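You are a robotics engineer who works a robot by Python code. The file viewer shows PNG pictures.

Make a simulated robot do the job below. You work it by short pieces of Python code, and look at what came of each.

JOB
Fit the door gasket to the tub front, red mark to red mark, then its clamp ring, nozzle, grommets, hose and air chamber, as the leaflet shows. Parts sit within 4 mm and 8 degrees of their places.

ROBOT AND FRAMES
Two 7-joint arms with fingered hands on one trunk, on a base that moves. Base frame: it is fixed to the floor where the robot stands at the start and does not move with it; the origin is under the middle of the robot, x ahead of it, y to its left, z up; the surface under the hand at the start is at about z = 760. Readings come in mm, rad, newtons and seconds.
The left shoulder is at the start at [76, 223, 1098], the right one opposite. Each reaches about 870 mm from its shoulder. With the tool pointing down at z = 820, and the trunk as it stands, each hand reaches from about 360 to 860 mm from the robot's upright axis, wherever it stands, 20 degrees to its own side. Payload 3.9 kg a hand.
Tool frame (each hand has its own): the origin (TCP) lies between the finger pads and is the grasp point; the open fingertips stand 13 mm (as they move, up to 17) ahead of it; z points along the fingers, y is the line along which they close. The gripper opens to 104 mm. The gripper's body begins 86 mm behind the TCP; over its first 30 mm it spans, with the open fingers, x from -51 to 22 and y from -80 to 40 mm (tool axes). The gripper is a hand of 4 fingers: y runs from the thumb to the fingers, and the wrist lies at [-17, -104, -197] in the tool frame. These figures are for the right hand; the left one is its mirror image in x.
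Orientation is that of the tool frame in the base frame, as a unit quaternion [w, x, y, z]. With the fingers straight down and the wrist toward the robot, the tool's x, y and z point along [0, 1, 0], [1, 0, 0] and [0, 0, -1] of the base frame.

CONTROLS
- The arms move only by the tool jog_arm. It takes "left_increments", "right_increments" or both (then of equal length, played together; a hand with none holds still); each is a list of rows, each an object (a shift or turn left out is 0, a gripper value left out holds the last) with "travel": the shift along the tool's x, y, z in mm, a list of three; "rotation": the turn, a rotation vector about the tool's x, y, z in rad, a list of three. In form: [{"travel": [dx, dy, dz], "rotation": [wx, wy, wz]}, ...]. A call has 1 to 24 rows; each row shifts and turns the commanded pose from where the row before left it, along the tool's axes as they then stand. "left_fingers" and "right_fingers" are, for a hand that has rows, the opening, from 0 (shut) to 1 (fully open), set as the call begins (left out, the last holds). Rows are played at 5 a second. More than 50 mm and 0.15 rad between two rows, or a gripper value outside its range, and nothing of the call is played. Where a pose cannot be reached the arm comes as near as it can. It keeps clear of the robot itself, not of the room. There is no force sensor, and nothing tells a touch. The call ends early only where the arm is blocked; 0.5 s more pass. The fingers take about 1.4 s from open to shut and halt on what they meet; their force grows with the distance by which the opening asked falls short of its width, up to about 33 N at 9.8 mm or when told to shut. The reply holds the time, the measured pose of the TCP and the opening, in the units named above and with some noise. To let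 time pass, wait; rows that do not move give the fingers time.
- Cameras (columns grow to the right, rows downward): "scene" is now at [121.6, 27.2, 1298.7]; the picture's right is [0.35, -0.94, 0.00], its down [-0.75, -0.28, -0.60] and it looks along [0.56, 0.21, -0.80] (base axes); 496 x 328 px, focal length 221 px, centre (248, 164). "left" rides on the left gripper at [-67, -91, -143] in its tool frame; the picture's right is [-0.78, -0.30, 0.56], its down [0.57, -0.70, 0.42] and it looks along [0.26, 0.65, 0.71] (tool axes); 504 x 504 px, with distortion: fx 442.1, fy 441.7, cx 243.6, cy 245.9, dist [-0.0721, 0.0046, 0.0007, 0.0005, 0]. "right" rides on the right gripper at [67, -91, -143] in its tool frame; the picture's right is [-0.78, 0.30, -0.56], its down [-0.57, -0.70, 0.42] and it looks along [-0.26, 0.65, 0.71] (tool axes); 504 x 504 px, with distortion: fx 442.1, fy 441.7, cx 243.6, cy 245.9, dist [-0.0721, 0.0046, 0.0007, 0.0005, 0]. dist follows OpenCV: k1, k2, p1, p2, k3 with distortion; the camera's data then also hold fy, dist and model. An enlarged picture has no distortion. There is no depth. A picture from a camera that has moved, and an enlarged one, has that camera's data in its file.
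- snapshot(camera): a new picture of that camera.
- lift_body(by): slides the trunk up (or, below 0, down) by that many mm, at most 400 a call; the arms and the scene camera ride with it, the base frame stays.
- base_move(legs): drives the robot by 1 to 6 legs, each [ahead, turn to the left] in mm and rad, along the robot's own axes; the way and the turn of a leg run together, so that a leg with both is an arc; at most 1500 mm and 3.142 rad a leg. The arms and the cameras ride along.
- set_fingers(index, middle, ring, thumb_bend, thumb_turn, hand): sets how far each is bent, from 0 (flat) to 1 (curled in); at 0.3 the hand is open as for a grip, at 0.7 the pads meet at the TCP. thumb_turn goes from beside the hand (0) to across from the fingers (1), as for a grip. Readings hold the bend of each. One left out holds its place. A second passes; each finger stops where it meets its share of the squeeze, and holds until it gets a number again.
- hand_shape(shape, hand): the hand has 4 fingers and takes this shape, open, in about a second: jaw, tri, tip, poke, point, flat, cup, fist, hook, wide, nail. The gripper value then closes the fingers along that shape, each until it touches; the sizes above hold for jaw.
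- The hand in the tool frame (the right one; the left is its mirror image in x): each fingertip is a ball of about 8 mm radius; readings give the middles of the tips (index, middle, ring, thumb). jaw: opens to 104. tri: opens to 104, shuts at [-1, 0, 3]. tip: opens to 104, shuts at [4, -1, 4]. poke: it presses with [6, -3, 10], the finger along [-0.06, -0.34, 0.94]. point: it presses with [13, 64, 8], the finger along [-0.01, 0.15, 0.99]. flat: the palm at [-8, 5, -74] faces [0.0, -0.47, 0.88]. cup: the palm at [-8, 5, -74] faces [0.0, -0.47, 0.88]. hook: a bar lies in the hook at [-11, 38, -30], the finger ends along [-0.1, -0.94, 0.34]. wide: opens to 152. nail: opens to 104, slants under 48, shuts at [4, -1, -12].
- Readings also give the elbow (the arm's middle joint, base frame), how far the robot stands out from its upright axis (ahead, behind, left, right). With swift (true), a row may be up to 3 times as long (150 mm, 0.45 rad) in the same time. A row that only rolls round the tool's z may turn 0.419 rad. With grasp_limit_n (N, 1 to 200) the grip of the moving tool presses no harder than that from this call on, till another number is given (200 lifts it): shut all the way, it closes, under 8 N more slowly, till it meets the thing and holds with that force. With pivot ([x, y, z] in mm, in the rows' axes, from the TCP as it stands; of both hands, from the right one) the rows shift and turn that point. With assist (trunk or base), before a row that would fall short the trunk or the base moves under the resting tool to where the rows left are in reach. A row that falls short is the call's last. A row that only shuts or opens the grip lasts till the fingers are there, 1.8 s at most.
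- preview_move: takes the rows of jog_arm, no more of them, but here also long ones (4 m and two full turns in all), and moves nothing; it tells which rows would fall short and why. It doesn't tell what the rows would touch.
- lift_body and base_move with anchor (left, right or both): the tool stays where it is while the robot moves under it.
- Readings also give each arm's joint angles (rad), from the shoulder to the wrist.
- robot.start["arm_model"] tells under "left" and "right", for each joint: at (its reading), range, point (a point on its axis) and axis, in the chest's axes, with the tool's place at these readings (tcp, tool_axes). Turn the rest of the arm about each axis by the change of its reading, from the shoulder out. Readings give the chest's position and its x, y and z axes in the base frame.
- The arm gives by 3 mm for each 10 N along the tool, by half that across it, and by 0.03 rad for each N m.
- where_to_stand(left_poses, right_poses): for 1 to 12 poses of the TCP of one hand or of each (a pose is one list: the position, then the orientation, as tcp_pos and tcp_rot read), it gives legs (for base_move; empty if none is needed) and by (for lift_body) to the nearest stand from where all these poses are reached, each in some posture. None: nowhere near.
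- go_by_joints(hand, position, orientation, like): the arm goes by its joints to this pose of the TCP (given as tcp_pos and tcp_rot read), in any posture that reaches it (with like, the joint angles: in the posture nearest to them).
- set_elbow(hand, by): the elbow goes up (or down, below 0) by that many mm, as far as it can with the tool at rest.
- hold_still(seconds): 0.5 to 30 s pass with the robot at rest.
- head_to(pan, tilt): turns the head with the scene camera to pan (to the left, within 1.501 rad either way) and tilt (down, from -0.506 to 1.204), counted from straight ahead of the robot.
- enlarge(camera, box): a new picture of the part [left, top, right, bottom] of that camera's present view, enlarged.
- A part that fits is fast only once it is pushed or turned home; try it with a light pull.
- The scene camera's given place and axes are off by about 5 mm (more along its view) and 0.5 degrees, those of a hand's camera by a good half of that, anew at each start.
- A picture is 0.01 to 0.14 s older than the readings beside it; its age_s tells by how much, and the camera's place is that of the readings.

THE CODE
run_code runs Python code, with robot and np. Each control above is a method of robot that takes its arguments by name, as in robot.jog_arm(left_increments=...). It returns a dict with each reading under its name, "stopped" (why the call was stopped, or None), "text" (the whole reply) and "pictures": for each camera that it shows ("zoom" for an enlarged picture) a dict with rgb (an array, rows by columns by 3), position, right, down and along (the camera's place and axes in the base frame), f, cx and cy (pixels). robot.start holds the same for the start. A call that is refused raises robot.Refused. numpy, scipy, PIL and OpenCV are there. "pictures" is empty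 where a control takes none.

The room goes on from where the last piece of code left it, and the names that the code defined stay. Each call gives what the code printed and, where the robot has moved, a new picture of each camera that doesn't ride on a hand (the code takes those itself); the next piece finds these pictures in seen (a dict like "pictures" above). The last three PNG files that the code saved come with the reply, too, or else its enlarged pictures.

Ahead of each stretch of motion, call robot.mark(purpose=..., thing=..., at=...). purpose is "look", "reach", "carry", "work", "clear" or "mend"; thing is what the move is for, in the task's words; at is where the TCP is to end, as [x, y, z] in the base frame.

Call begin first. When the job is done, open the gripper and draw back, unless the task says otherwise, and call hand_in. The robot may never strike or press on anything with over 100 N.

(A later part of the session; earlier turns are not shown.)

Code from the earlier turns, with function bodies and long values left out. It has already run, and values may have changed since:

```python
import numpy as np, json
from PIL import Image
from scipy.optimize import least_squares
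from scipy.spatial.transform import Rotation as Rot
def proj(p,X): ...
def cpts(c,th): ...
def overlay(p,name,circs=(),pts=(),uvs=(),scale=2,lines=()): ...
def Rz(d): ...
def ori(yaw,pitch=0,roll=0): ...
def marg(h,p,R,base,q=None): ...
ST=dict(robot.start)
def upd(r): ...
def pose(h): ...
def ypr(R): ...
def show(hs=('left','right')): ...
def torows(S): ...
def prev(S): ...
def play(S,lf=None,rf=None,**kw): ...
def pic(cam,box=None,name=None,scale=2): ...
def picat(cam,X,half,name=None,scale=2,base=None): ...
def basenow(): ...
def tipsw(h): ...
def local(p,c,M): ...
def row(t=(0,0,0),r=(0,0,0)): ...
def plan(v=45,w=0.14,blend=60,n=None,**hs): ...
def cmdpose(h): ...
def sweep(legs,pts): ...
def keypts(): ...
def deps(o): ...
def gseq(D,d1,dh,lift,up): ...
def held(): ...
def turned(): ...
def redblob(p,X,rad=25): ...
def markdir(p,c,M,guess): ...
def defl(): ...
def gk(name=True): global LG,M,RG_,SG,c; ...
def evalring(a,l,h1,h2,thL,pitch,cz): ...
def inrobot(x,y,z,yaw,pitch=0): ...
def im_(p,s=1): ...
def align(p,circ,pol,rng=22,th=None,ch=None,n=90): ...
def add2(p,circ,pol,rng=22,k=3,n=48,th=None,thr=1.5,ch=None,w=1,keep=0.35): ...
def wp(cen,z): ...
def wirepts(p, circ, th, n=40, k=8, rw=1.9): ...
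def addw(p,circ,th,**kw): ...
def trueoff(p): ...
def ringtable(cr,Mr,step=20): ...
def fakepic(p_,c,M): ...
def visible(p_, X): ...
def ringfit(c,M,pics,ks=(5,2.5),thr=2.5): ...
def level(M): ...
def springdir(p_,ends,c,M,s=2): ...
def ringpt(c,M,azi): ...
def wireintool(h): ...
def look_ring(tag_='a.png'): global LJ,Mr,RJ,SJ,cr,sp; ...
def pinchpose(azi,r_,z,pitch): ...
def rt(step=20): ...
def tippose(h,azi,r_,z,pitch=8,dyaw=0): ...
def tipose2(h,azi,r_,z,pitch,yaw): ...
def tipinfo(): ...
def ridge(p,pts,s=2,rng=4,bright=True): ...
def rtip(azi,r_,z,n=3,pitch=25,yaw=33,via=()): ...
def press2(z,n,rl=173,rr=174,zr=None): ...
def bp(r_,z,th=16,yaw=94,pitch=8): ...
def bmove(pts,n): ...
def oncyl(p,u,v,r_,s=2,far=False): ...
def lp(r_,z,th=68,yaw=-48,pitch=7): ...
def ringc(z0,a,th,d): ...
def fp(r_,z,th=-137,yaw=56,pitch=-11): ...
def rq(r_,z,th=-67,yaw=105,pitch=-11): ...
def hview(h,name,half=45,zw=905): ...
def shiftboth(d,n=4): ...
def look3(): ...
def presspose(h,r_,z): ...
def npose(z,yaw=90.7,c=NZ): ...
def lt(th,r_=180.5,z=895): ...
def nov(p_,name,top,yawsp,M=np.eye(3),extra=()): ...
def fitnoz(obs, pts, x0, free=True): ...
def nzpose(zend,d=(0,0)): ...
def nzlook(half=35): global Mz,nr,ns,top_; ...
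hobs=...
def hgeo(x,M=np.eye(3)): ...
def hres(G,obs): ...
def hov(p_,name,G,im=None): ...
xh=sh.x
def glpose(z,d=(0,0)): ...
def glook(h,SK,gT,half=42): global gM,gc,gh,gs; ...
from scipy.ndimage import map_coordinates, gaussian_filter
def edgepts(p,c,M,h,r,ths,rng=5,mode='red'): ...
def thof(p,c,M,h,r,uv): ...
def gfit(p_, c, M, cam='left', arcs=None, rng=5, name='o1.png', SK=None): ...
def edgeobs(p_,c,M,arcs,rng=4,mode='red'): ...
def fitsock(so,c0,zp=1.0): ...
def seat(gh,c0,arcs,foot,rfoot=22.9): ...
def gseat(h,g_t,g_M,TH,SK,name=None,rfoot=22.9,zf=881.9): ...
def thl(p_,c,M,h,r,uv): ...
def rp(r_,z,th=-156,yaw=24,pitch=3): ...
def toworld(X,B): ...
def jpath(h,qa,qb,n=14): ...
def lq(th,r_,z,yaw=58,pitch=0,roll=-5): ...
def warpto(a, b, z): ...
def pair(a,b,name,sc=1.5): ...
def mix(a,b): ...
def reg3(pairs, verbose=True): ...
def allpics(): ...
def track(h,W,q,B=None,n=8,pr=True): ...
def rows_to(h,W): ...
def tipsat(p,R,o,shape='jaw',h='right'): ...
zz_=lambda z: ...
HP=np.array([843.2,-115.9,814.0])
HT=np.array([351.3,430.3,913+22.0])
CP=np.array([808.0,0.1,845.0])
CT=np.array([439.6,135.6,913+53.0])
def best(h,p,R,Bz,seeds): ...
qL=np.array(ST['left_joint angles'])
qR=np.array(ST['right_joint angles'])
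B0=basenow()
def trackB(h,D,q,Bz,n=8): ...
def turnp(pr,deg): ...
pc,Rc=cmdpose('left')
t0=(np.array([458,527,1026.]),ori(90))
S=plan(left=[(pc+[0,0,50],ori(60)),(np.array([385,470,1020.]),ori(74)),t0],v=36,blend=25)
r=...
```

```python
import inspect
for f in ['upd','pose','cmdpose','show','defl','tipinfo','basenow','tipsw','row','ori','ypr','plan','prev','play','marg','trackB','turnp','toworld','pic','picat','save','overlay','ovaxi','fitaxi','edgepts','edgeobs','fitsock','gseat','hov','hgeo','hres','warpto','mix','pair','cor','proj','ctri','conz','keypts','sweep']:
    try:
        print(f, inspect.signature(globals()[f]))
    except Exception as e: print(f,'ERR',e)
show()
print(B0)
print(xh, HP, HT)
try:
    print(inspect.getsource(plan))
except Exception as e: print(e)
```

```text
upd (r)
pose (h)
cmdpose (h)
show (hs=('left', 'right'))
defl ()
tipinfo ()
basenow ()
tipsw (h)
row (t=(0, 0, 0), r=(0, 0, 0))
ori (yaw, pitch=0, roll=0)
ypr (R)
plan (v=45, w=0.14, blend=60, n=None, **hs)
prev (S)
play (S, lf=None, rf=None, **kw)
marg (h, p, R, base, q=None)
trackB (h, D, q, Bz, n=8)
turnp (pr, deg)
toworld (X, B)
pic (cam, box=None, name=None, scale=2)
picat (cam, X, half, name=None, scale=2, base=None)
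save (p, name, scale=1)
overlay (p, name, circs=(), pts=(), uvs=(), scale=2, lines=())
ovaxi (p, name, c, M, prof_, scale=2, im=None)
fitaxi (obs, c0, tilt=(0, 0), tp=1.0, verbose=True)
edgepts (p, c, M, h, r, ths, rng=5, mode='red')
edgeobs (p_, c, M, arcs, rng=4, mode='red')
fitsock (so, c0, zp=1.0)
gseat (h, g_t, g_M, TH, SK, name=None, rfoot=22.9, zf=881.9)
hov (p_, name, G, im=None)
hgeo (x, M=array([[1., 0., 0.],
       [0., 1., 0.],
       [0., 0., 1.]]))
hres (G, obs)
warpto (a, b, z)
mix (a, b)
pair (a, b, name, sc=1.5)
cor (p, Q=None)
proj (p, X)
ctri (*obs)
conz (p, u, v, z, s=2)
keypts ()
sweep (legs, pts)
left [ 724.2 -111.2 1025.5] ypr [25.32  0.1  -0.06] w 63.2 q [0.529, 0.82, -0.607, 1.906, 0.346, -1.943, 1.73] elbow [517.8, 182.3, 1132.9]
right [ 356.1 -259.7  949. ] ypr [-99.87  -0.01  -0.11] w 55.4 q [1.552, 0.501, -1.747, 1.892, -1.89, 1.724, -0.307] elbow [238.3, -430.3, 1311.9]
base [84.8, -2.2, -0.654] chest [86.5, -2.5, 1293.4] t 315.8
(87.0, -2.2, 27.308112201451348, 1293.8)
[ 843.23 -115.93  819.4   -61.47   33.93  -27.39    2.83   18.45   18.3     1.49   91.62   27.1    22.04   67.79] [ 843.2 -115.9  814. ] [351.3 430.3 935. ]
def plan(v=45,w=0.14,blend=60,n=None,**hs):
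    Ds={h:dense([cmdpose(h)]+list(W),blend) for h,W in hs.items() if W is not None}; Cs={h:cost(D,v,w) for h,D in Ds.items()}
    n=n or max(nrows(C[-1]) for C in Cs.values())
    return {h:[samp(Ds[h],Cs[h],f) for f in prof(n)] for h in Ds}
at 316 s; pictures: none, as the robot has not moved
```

```python
s0=pic('scene',name='s0.png')
l0=pic('left'); G=hgeo(xh); hov(l0,'l0.png',G)
Rg=ori(28.5,0,-6)
print(Rg)
S=plan(left=[(HP+[-20,0,110],ori(28.5,0,-6))]); print(len(S['left'])); prev(S)
print(np.array(ST['left_fingertips']))
```

```text
[[-0.47  0.88  0.05]
 [ 0.87  0.48 -0.09]
 [-0.1   0.   -0.99]]
7
6 rows: every row is in reach
left fingertips at the last pose, as now bent (base frame): [[863.0, -106.0, 921.0], [852.0, -88.0, 920.0], [800.0, -88.0, 975.0], [787.0, -136.0, 921.0]]
[[-10.1  39.4   4.1]
 [ 10.7  39.3   2.8]
 [ 30.1  -7.  -54.2]
 [  0.1 -41.5   3. ]]
at 316 s; pictures: scene, s0.png, l0.png
```

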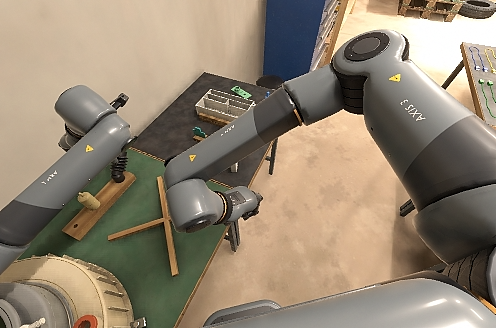

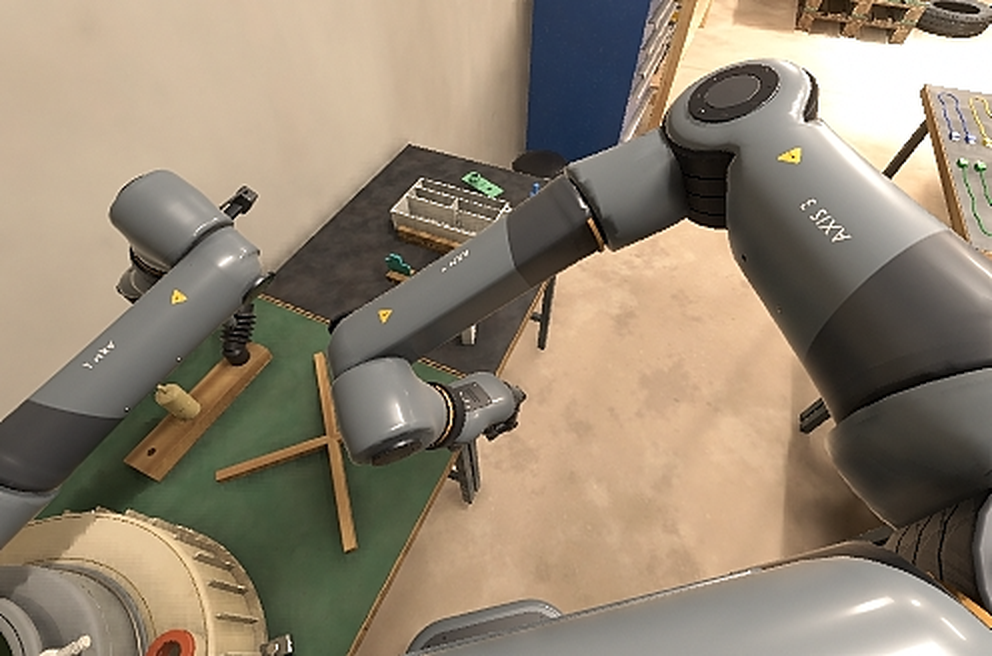

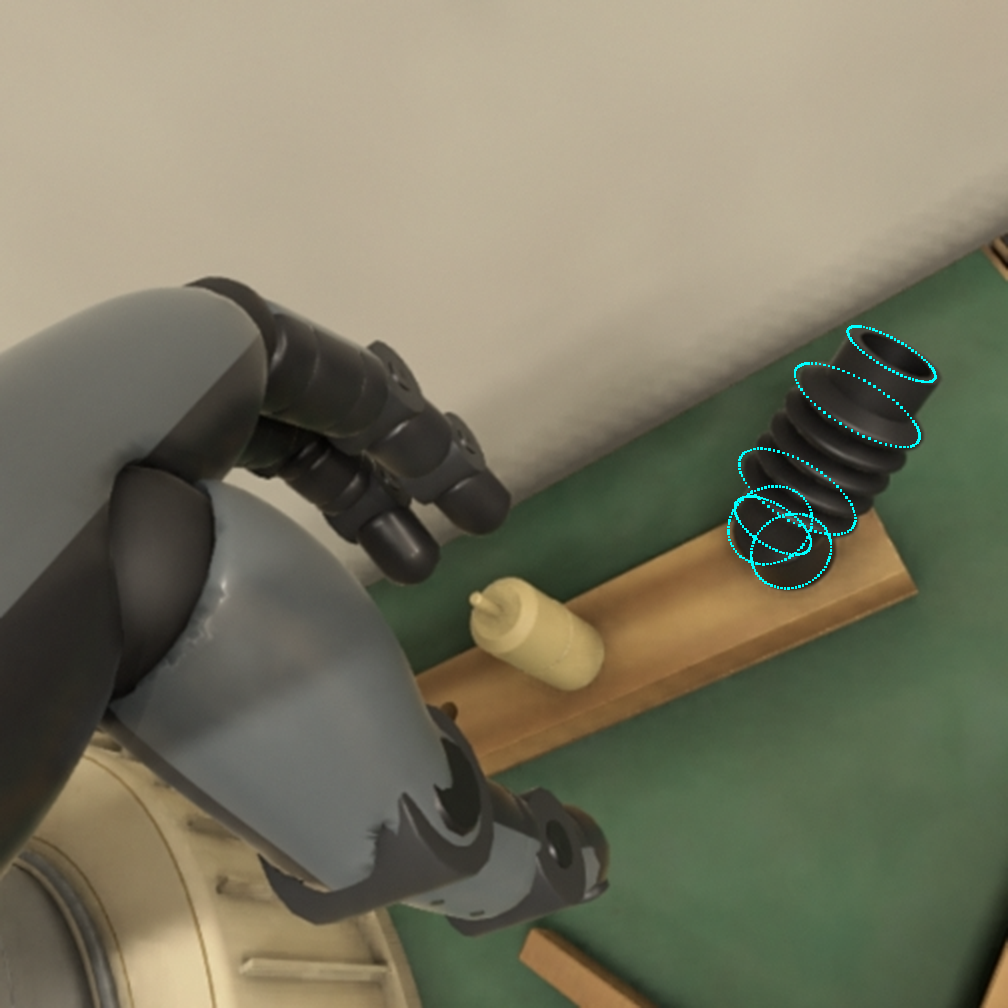

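```python
Bn=basenow(); print(Bn)
q=np.array(ST['left_joint angles'])
D=[cmdpose('left'),(HP+[-20,0,110],Rg),(HP,Rg),(HP+[0,0,60],Rg),(np.array([690,-50,1060.]),ori(-40,0,-6))]
q=trackB('left',D,q,Bn)
r=robot.preview_move(left_increments=torows(plan(left=[(HP+[-20,0,110],Rg),(HP,Rg)])['left']))
print(r['text'], [k for k in r if k!='text'])
```

```text
(86.5, -2.5, -37.364930763490186, 1293.4)
   [ 823. -116.  924.] 29 0.59 [ 0.74  0.94 -1.02  1.48  0.52 -1.42  1.97] elbow [ 548.  169. 1179.] wrist [ 714. -133. 1118.]
   [ 843. -116.  814.] 29 0.54 [ 0.61  0.56 -0.77  0.99  0.19 -1.18  1.81] elbow [ 501.  109. 1102.] wrist [ 734. -133. 1008.]
   [ 843. -116.  874.] 29 0.66 [ 0.53  0.48 -0.44  1.15  0.   -1.35  1.59] elbow [ 483.  107. 1084.] wrist [ 734. -133. 1068.]
   [ 690.  -50. 1060.] -40 0.25 [-0.1   1.27 -0.01  2.26  0.98 -1.1   0.68] elbow [ 455.  345. 1205.] wrist [ 634.   46. 1254.]
  min 0.16
every row is in reach
left fingertips at the last pose, as now bent (base frame): [[883.0, -106.0, 811.0], [872.0, -88.0, 810.0], [820.0, -88.0, 865.0], [807.0, -136.0, 811.0]] ['stopped', 'every row is in reach', 'left fingertips at the last pose, as now bent (base frame)', 'pictures']
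at 316 s; pictures: scene
```

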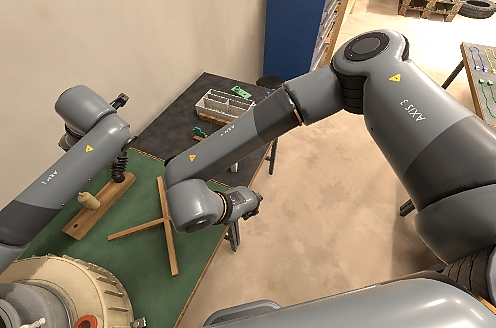

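```python
robot.mark(purpose='reach',thing='hose',at=[float(v) for v in HP])
S=plan(left=[(HP+[-25,0,125],Rg),(HP+[-3,3,75],Rg)],v=35); prev(S)
play(S,lf=0.62); show(('left',))
l1=pic('left'); hov(l1,'l1.png',G)
l1z=picat('left',xh[:3]+[10,-20,10],70); hov(l1z,'l1z.png',G)
```

```text
8 rows: every row is in reach
left fingertips at the last pose, as now bent (base frame): [[880.0, -103.0, 887.0], [869.0, -85.0, 885.0], [817.0, -85.0, 940.0], [804.0, -133.0, 886.0]]
left at [ 841.2 -112.9  888.5] miss [ 1.   0.  -0.5] rot miss deg [ 0.3   0.09 -0.15] w 63.2 q [0.599, 0.698, -0.726, 1.271, 0.265, -1.382, 1.763]
left [ 841.2 -112.9  888.5] ypr [28.35 -0.06 -5.7 ] w 63.2 q [0.599, 0.698, -0.726, 1.271, 0.265, -1.382, 1.763] elbow [516.4, 141.8, 1121.6]
base [84.9, -2.2, -0.652] chest [87.4, -2.6, 1292.6] t 318.4
at 318 s; pictures: scene, l1.png, l1z.png
```

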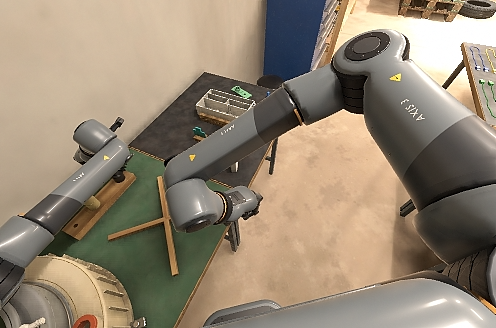

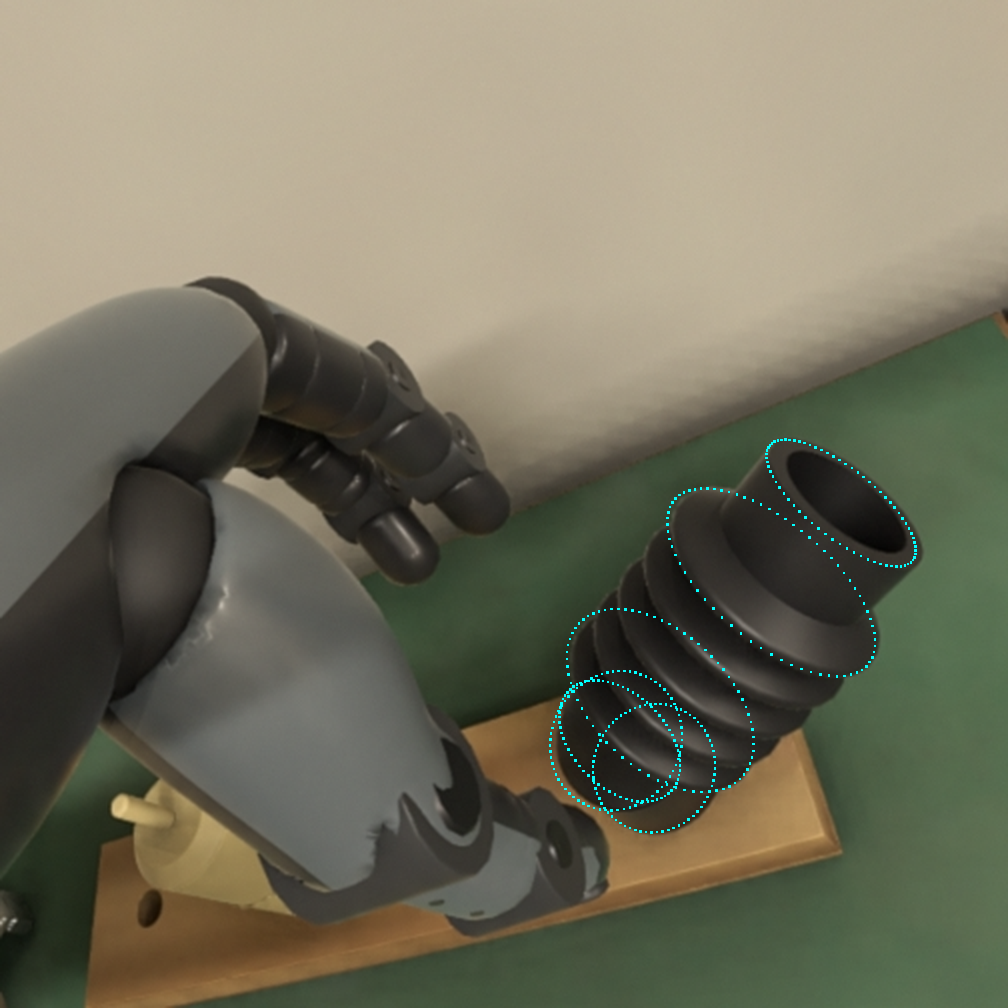

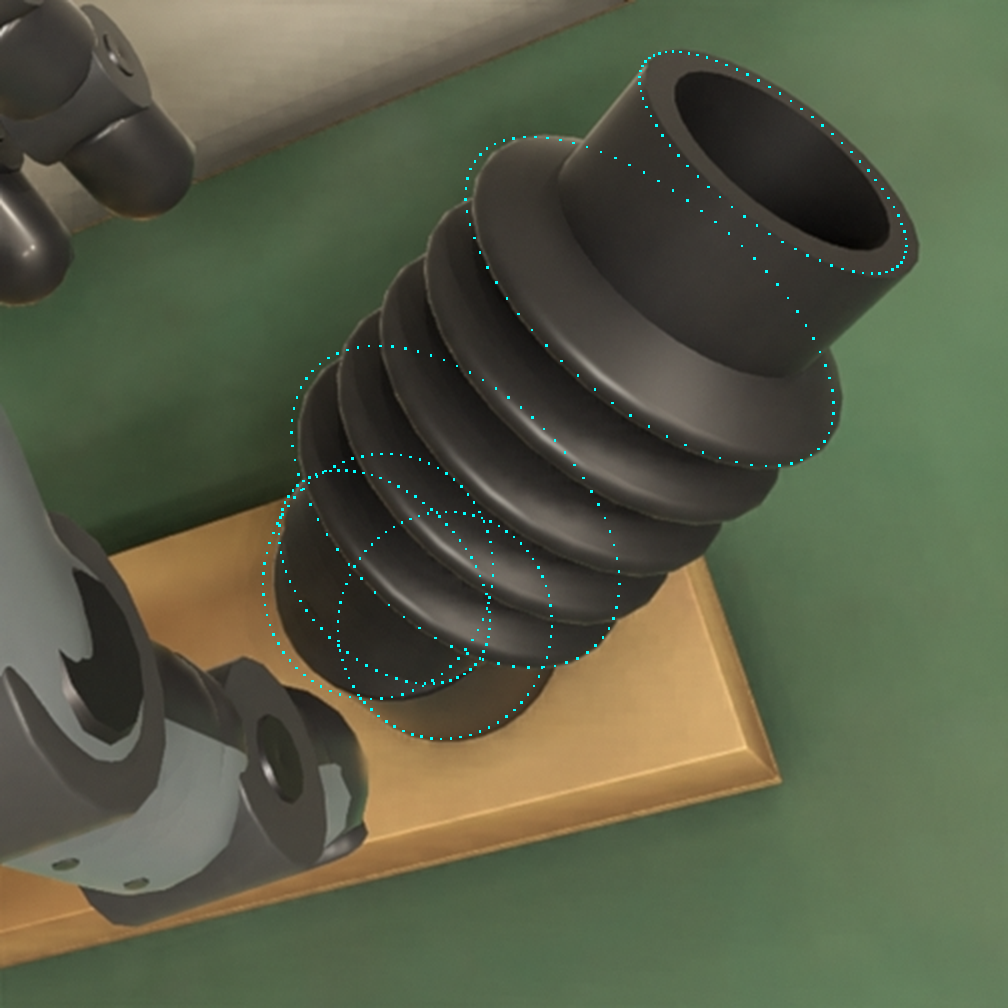

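```python
def edgec(p,c,M,h,r,ths,rng=5):
    q=local(p,c,M); im=np.sqrt(p['rgb'].astype(float)+4); im=np.dstack([gaussian_filter(im[...,k],0.7) for k in range(3)]); out=[]; st=[]
    for th in np.radians(ths):
        a=proj(q,cpts((0,0,h,r),np.array([th,th+1e-3]))); t=a[1]-a[0]; t/=np.linalg.norm(t); n=np.array([-t[1],t[0]])
        d=np.arange(-rng,rng+.01,.1); g=0
        for ch in range(3):
            v=0
            for k in(-1.5,0,1.5):
                X=a[0]+k*t+d[:,None]*n-0.5; v=v+map_coordinates(im[...,ch],[X[:,1],X[:,0]],order=1,mode='nearest')
            g=g+np.gradient(gaussian_filter(v,4))**2
        i=np.argmax(g); out.append(a[0]+d[i]*n); st.append(np.sqrt(g[i]))
    return np.array(out)
def arcth(p,g,uv,step=7):
    th=np.unwrap(np.radians(thof(p,g[0],g[1],g[2],g[3],uv))); return np.degrees(np.linspace(th[0],th[-1],max(4,int(abs(np.degrees(th[-1]-th[0]))/step))))
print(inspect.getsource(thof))
arcs={'end':[(641,68),(690,50),(800,100),(905,215),(910,262)],'r5':[(470,190),(490,150),(570,138)],'r5b':[(828,365),(835,420),(790,462)],'r1':[(320,370),(297,420),(300,470)],'r1b':[(520,666),(570,660),(605,635)],'top':[(285,510),(265,580),(290,660),(345,695)],'base':[(370,712),(450,740),(520,712),(545,675)]}
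O1=[]
for k,uv in arcs.items():
    kk=k.rstrip('b') if k!='base' else k
    g=G[kk]; e=edgec(l1z,*g,arcth(l1z,g,uv),rng=8); O1.append((l1z,kk,e*2))
overlay(l1z,'l1z.png',uvs=[o[2]/2 for o in O1])
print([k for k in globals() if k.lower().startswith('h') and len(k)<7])
```

```text
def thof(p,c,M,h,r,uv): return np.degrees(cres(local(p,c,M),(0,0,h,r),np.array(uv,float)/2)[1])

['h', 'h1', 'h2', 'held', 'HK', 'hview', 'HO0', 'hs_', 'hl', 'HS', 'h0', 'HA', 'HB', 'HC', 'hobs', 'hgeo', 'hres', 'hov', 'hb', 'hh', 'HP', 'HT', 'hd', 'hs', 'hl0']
at 318 s; pictures: l1z.png
```

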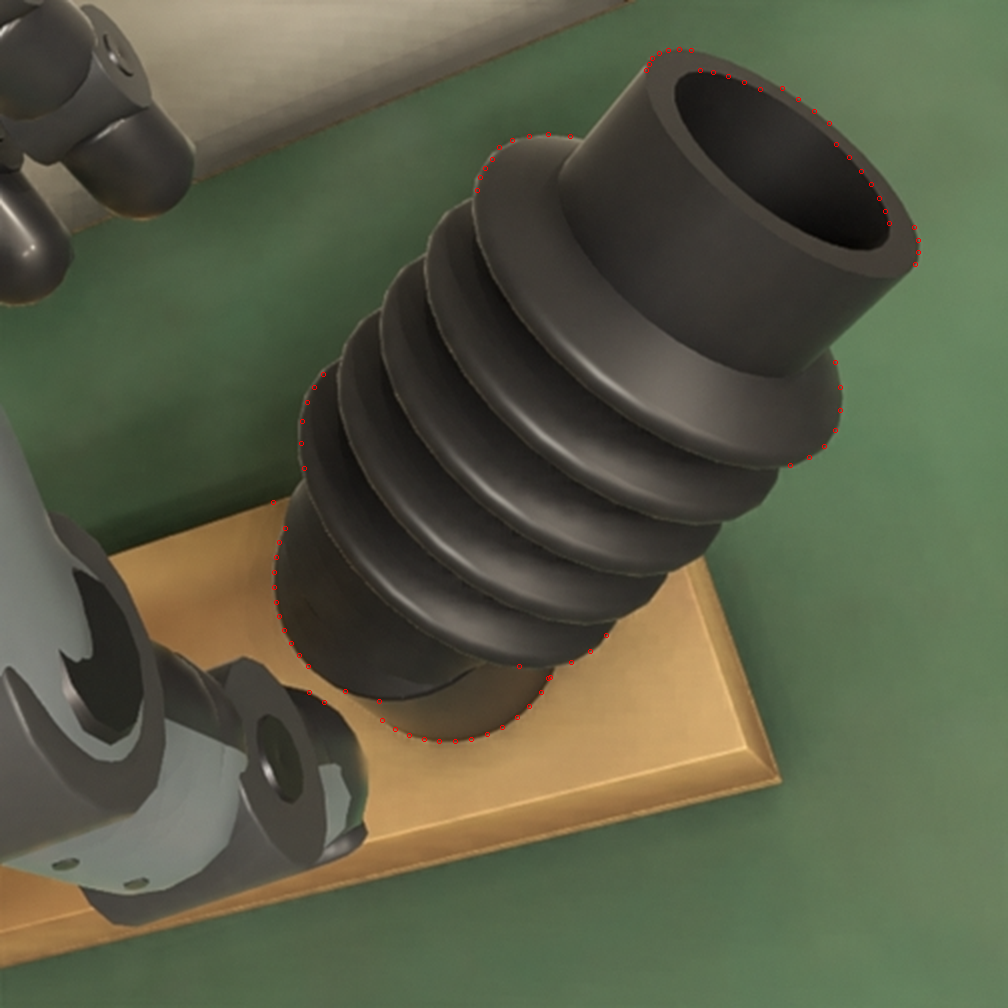

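```python
def bright(p,name,g=0.5,sc=2,gain=1.6):
    im=np.clip((p['rgb']/255.*gain)**g*255,0,255).astype(np.uint8); im=Image.fromarray(im); im=im.resize((int(im.width*sc),int(im.height*sc)),Image.LANCZOS)
    if name: im.save(name)
    return im
l1y=picat('left',xh[:3],35); bright(l1y,'l1y.png',g=0.8,gain=3)
for nm in ['HA','HB','HC']:
    v=globals()[nm]; print(nm,type(v), v['cam'] if isinstance(v,dict) and 'cam' in v else '')
print([(o[1],len(o[2]),np.round(o[0]['position'])) for o in hobs])
bright(hobs[0][0],'ho0.png',g=0.8,gain=3); bright(hobs[-1][0],'ho1.png',g=0.8,gain=3)
```

```text
HA <class 'dict'> scene
HB <class 'dict'> left
HC <class 'dict'> scene
[('base', 5, array([ 206.,   41., 1495.])), ('top', 4, array([ 206.,   41., 1495.])), ('b0', 4, array([ 206.,   41., 1495.])), ('end', 4, array([ 206.,   41., 1495.])), ('r1', 2, array([ 206.,   41., 1495.])), ('r5', 2, array([ 206.,   41., 1495.])), ('base', 4, array([ 315.,  346., 1192.])), ('top', 4, array([ 315.,  346., 1192.])), ('b0', 4, array([ 315.,  346., 1192.])), ('end', 4, array([ 315.,  346., 1192.])), ('r1', 3, array([ 315.,  346., 1192.])), ('r5', 3, array([ 315.,  346., 1192.])), ('base', 4, array([ 106.,   76., 1364.])), ('top', 4, array([ 106.,   76., 1364.])), ('b0', 4, array([ 106.,   76., 1364.])), ('end', 4, array([ 106.,   76., 1364.])), ('r1', 2, array([ 106.,   76., 1364.])), ('r5', 2, array([ 106.,   76., 1364.]))]
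at 318 s; pictures: l1y.png, ho0.png, ho1.png
```

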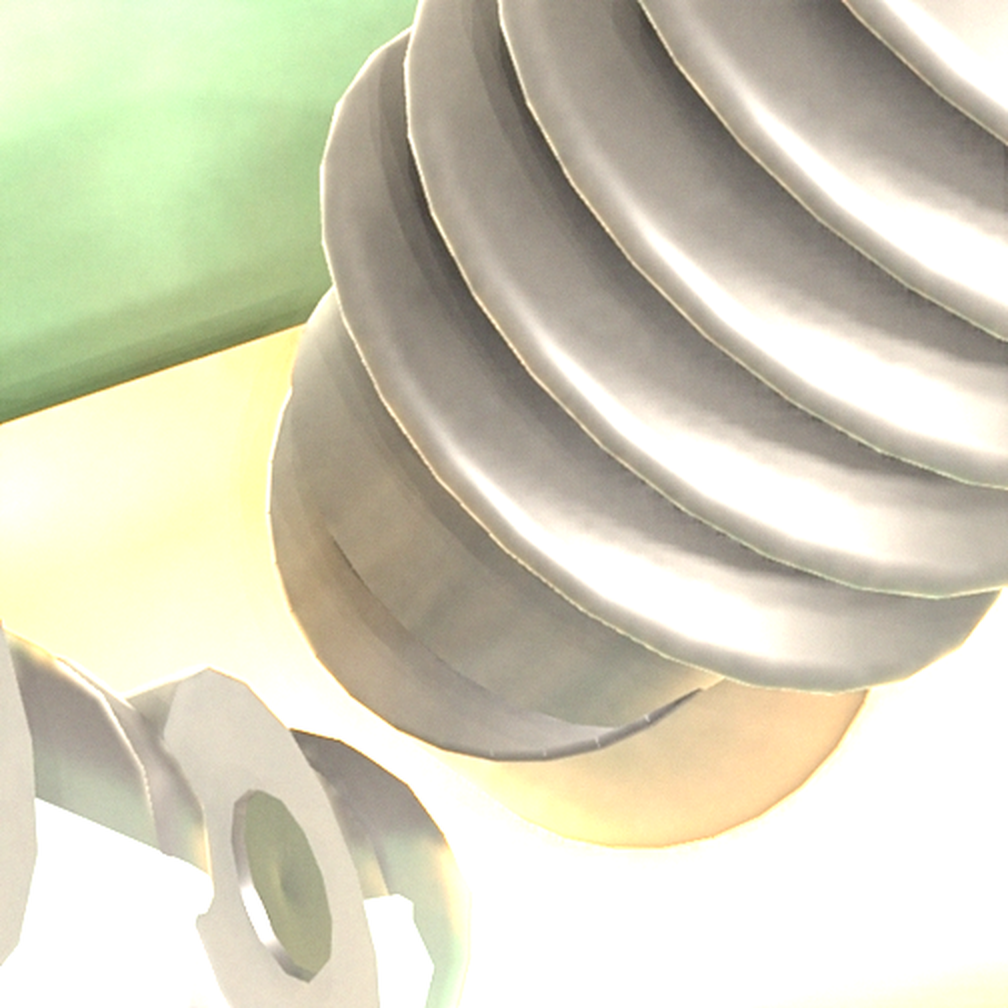

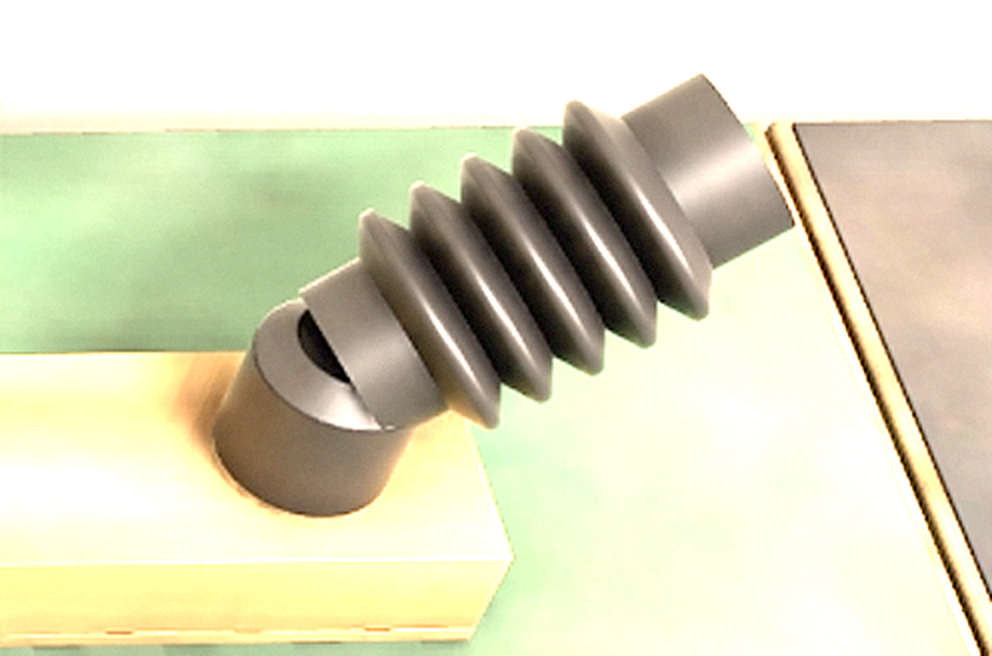

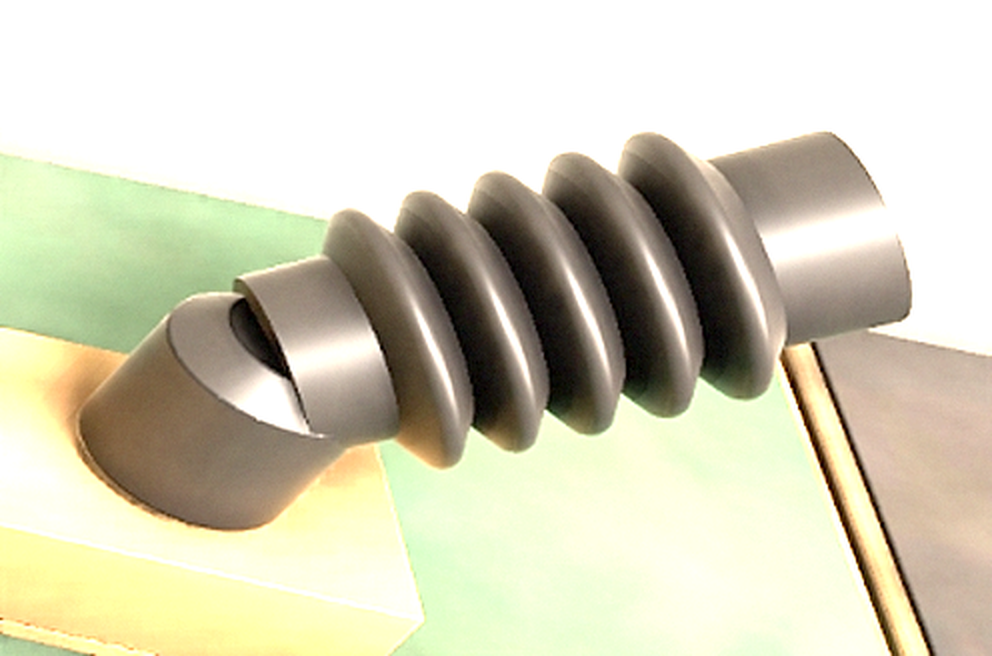

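```python
def f(x):
    Gx=hgeo(x[:14]); 
    a=hres(Gx,hobs)
    G2=hgeo(np.r_[x[:3]+x[14:17],x[3:14]])
    b=hres(G2,O1)
    return np.r_[a/0.5,b/0.2,x[14:17]/1.5,(x[:14]-xh)/3]
s=least_squares(f,np.r_[xh,0,0,0],loss='soft_l1',f_scale=1.0)
print(s.x.round(2)); xh2=np.r_[s.x[:3]+s.x[14:17],s.x[3:14]]; print(xh2.round(2))
G2=hgeo(xh2); hov(l1z,'l1z.png',G2)
print(np.round(hres(G2,O1),2))
print(pose('left')[0]-cmdpose('left')[0])
```

```text
[ 843.72 -116.5   819.89  -61.37   33.82  -28.15    1.81   18.69   18.97    0.48   90.24   26.76   20.98   67.8    -0.17   -0.62   -1.25]
[ 843.56 -117.12  818.64  -61.37   33.82  -28.15    1.81   18.69   18.97    0.48   90.24   26.76   20.98   67.8 ]
[ 0.33  0.2  -0.18 -0.43 -0.65 -0.73 -0.81  1.46  1.19  0.94  0.74  0.64 -0.95 -0.89 -0.93 -0.91  0.57  0.65  0.75  0.89  1.1   1.39  1.84 -0.76 -0.66 -0.44 -0.14 -0.26
 -0.1   0.12  0.25 -0.24 -0.34 -0.33 -0.44 -0.56 -0.21 -0.02  0.23  0.3   0.16 -0.08 -0.53  0.14  0.22  0.22  0.11  0.09 -0.06  0.05 -1.43  0.14  0.25  0.28 -3.75 -0.13
 -0.07  0.02  0.09  0.13  0.25  0.34  0.37  0.49  0.45  0.51 -2.35 -2.33  0.39  0.93 -0.9  -0.86 -0.66 -0.45 -0.36 -0.2  -0.07 -0.02  0.01  0.08  0.12  0.04  0.01]
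[ 1.03 -0.05 -0.92]
at 318 s; pictures: scene, l1z.png
```

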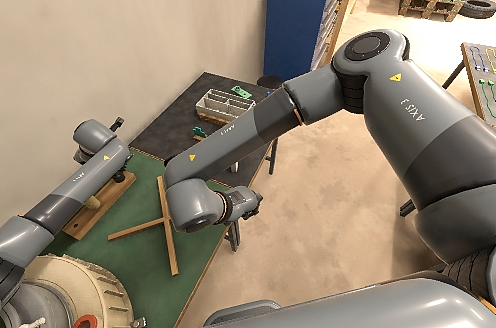

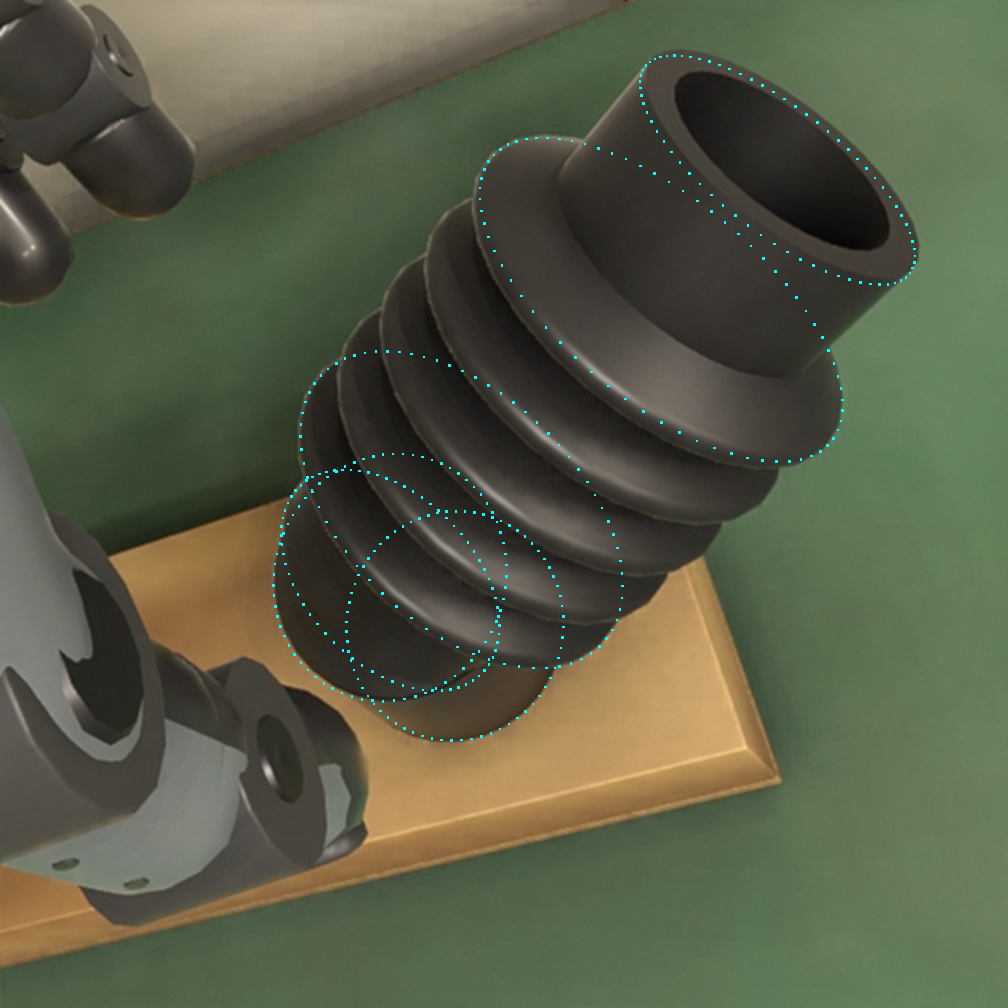

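```python
HP=np.array([842.6,-116.2,815.0])
robot.mark(purpose='reach',thing='hose',at=[float(v) for v in HP])
S=plan(left=[(HP+[-0.7,1.2,25],Rg),(HP,Rg)],v=22,blend=20); prev(S)
play(S); show(('left',)); print(tipsw('left'))
l2=picat('left',xh[:3]+[10,-20,10],80); hov(l2,'l2.png',G2)
s2=picat('scene',xh[:3],90,'s2.png')
```

```text
6 rows: every row is in reach
left fingertips at the last pose, as now bent (base frame): [[882.0, -107.0, 812.0], [872.0, -89.0, 811.0], [819.0, -89.0, 866.0], [807.0, -137.0, 812.0]]
left at [ 842.6 -117.   814.9] miss [ 0.  -0.8 -0.1] rot miss deg [ 0.3   0.09 -0.15] w 63.2 q [0.618, 0.574, -0.798, 0.995, 0.209, -1.19, 1.812]
left [ 842.6 -117.   814.9] ypr [28.35 -0.06 -5.7 ] w 63.2 q [0.618, 0.574, -0.798, 0.995, 0.209, -1.19, 1.812] elbow [505.5, 110.4, 1107.4]
base [84.9, -2.2, -0.652] chest [87.3, -2.5, 1292.6] t 319.9
[[ 882.24 -107.49  811.87]
 [ 872.27  -89.21  811.1 ]
 [ 819.61  -89.26  865.83]
 [ 806.17 -136.88  811.86]]
at 320 s; pictures: scene, l2.png, s2.png
```

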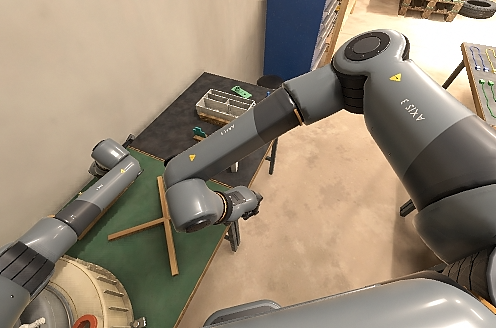

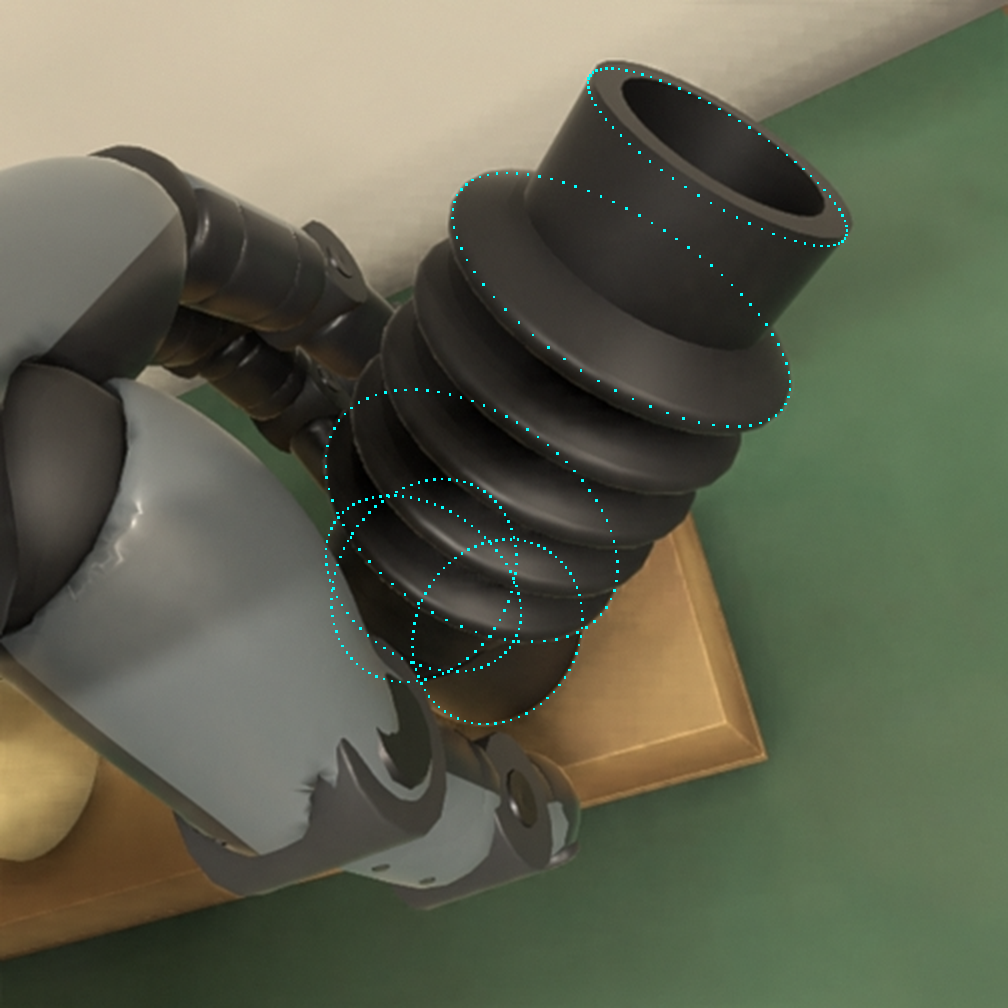

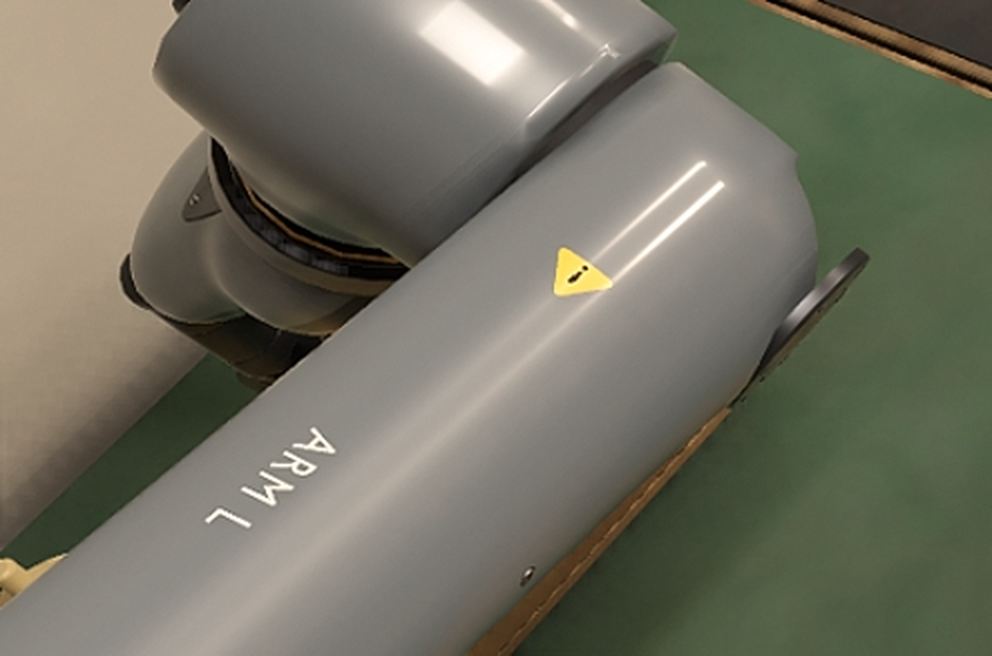

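```python
r=upd(robot.jog_arm(left_increments=[row()],left_fingers=0.0,grasp_limit_n=25))
show(('left',)); print(np.array(ST['left_fingertips'])); defl()
l3=pic('left',l2['box']) if 'box' in l2 else picat('left',xh[:3]+[10,-20,10],80)
hov(l3,'l3.png',G2)
```

```text
left [ 842.6 -117.   815.4] ypr [28.35 -0.06 -5.7 ] w 30.1 q [0.618, 0.574, -0.796, 0.997, 0.208, -1.192, 1.812] elbow [505.5, 110.4, 1107.4]
base [84.9, -2.2, -0.652] chest [87.4, -2.5, 1292.6] t 321.6
[[ -8.7  23.1   4.4]
 [ 10.7  21.9   4.2]
 [ 30.5  -7.2 -54.1]
 [ -0.5 -26.    3.3]]
left meas-cmd [ 0.21 -0.45 -0.16] rot [ 0.3   0.09 -0.16] z 815.4 tips [ 23.1   4.4  21.9   4.2  -7.2 -54.1 -26.    3.3]
right meas-cmd [ 0.61  0.89 -0.09] rot [0.03 0.03 0.1 ] z 948.9 tips [ 35.4   3.6  35.8   4.6  -6.4 -53.9 -37.    2.9]
at 322 s; pictures: scene, l3.png
```

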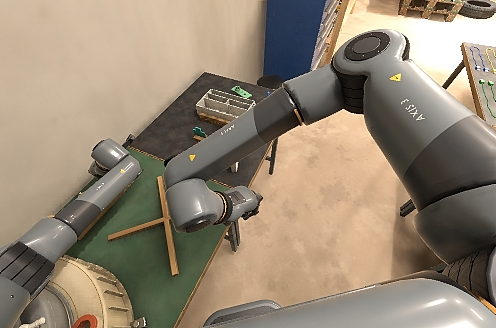

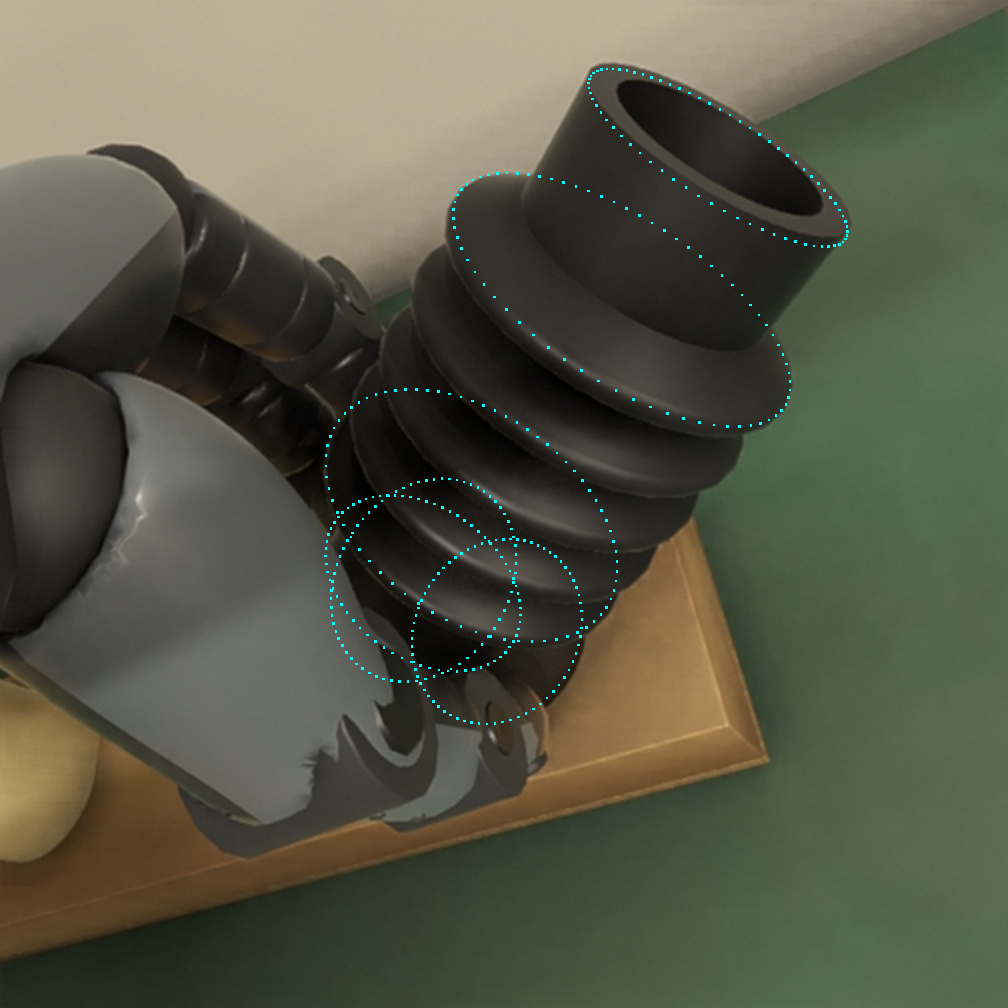

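```python
p,R=pose('left'); H_t=R.T@(xh2[:3]-p); H_M=R.T.copy(); print(H_t)
box_l=None
robot.mark(purpose='carry',thing='hose',at=[351.3,430.3,935.0])
pc,Rc=cmdpose('left')
S={'left':[(pc+[0,0,z],Rc) for z in (0,3,8,15,24,35,47,56,60)]}
play(S); defl(); show(('left',))
p,R=pose('left'); Gh=hgeo(np.r_[p+R@H_t,xh2[3:]],R@H_M)
l4=picat('left',p+R@H_t+[10,-20,10],80); hov(l4,'l4.png',Gh)
r4=pic('right',name='r4.png')
```

```text
[-0.88  0.79 -3.17]
left at [ 841.9 -114.2  876.9] miss [-0.49  2.35  1.34] rot miss deg [ 0.3   0.09 -0.16] w 26.4 q [0.604, 0.672, -0.738, 1.215, 0.251, -1.346, 1.768]
left meas-cmd [-0.56  2.4   1.35] rot [ 0.29  0.1  -0.16] z 876.9 tips [ 21.9   4.4  21.1   4.1  -5.3 -63.7 -25.    3.3]
right meas-cmd [ 0.51  0.89 -0.09] rot [0.03 0.03 0.1 ] z 948.9 tips [ 35.4   3.6  35.8   4.6  -6.4 -53.9 -37.    2.9]
left [ 841.9 -114.2  876.9] ypr [28.35 -0.06 -5.7 ] w 26.4 q [0.604, 0.672, -0.738, 1.215, 0.251, -1.346, 1.768] elbow [510.0, 135.1, 1118.8]
base [84.9, -2.2, -0.652] chest [87.4, -2.5, 1293.0] t 323.6
at 324 s; pictures: scene, l4.png, r4.png
```

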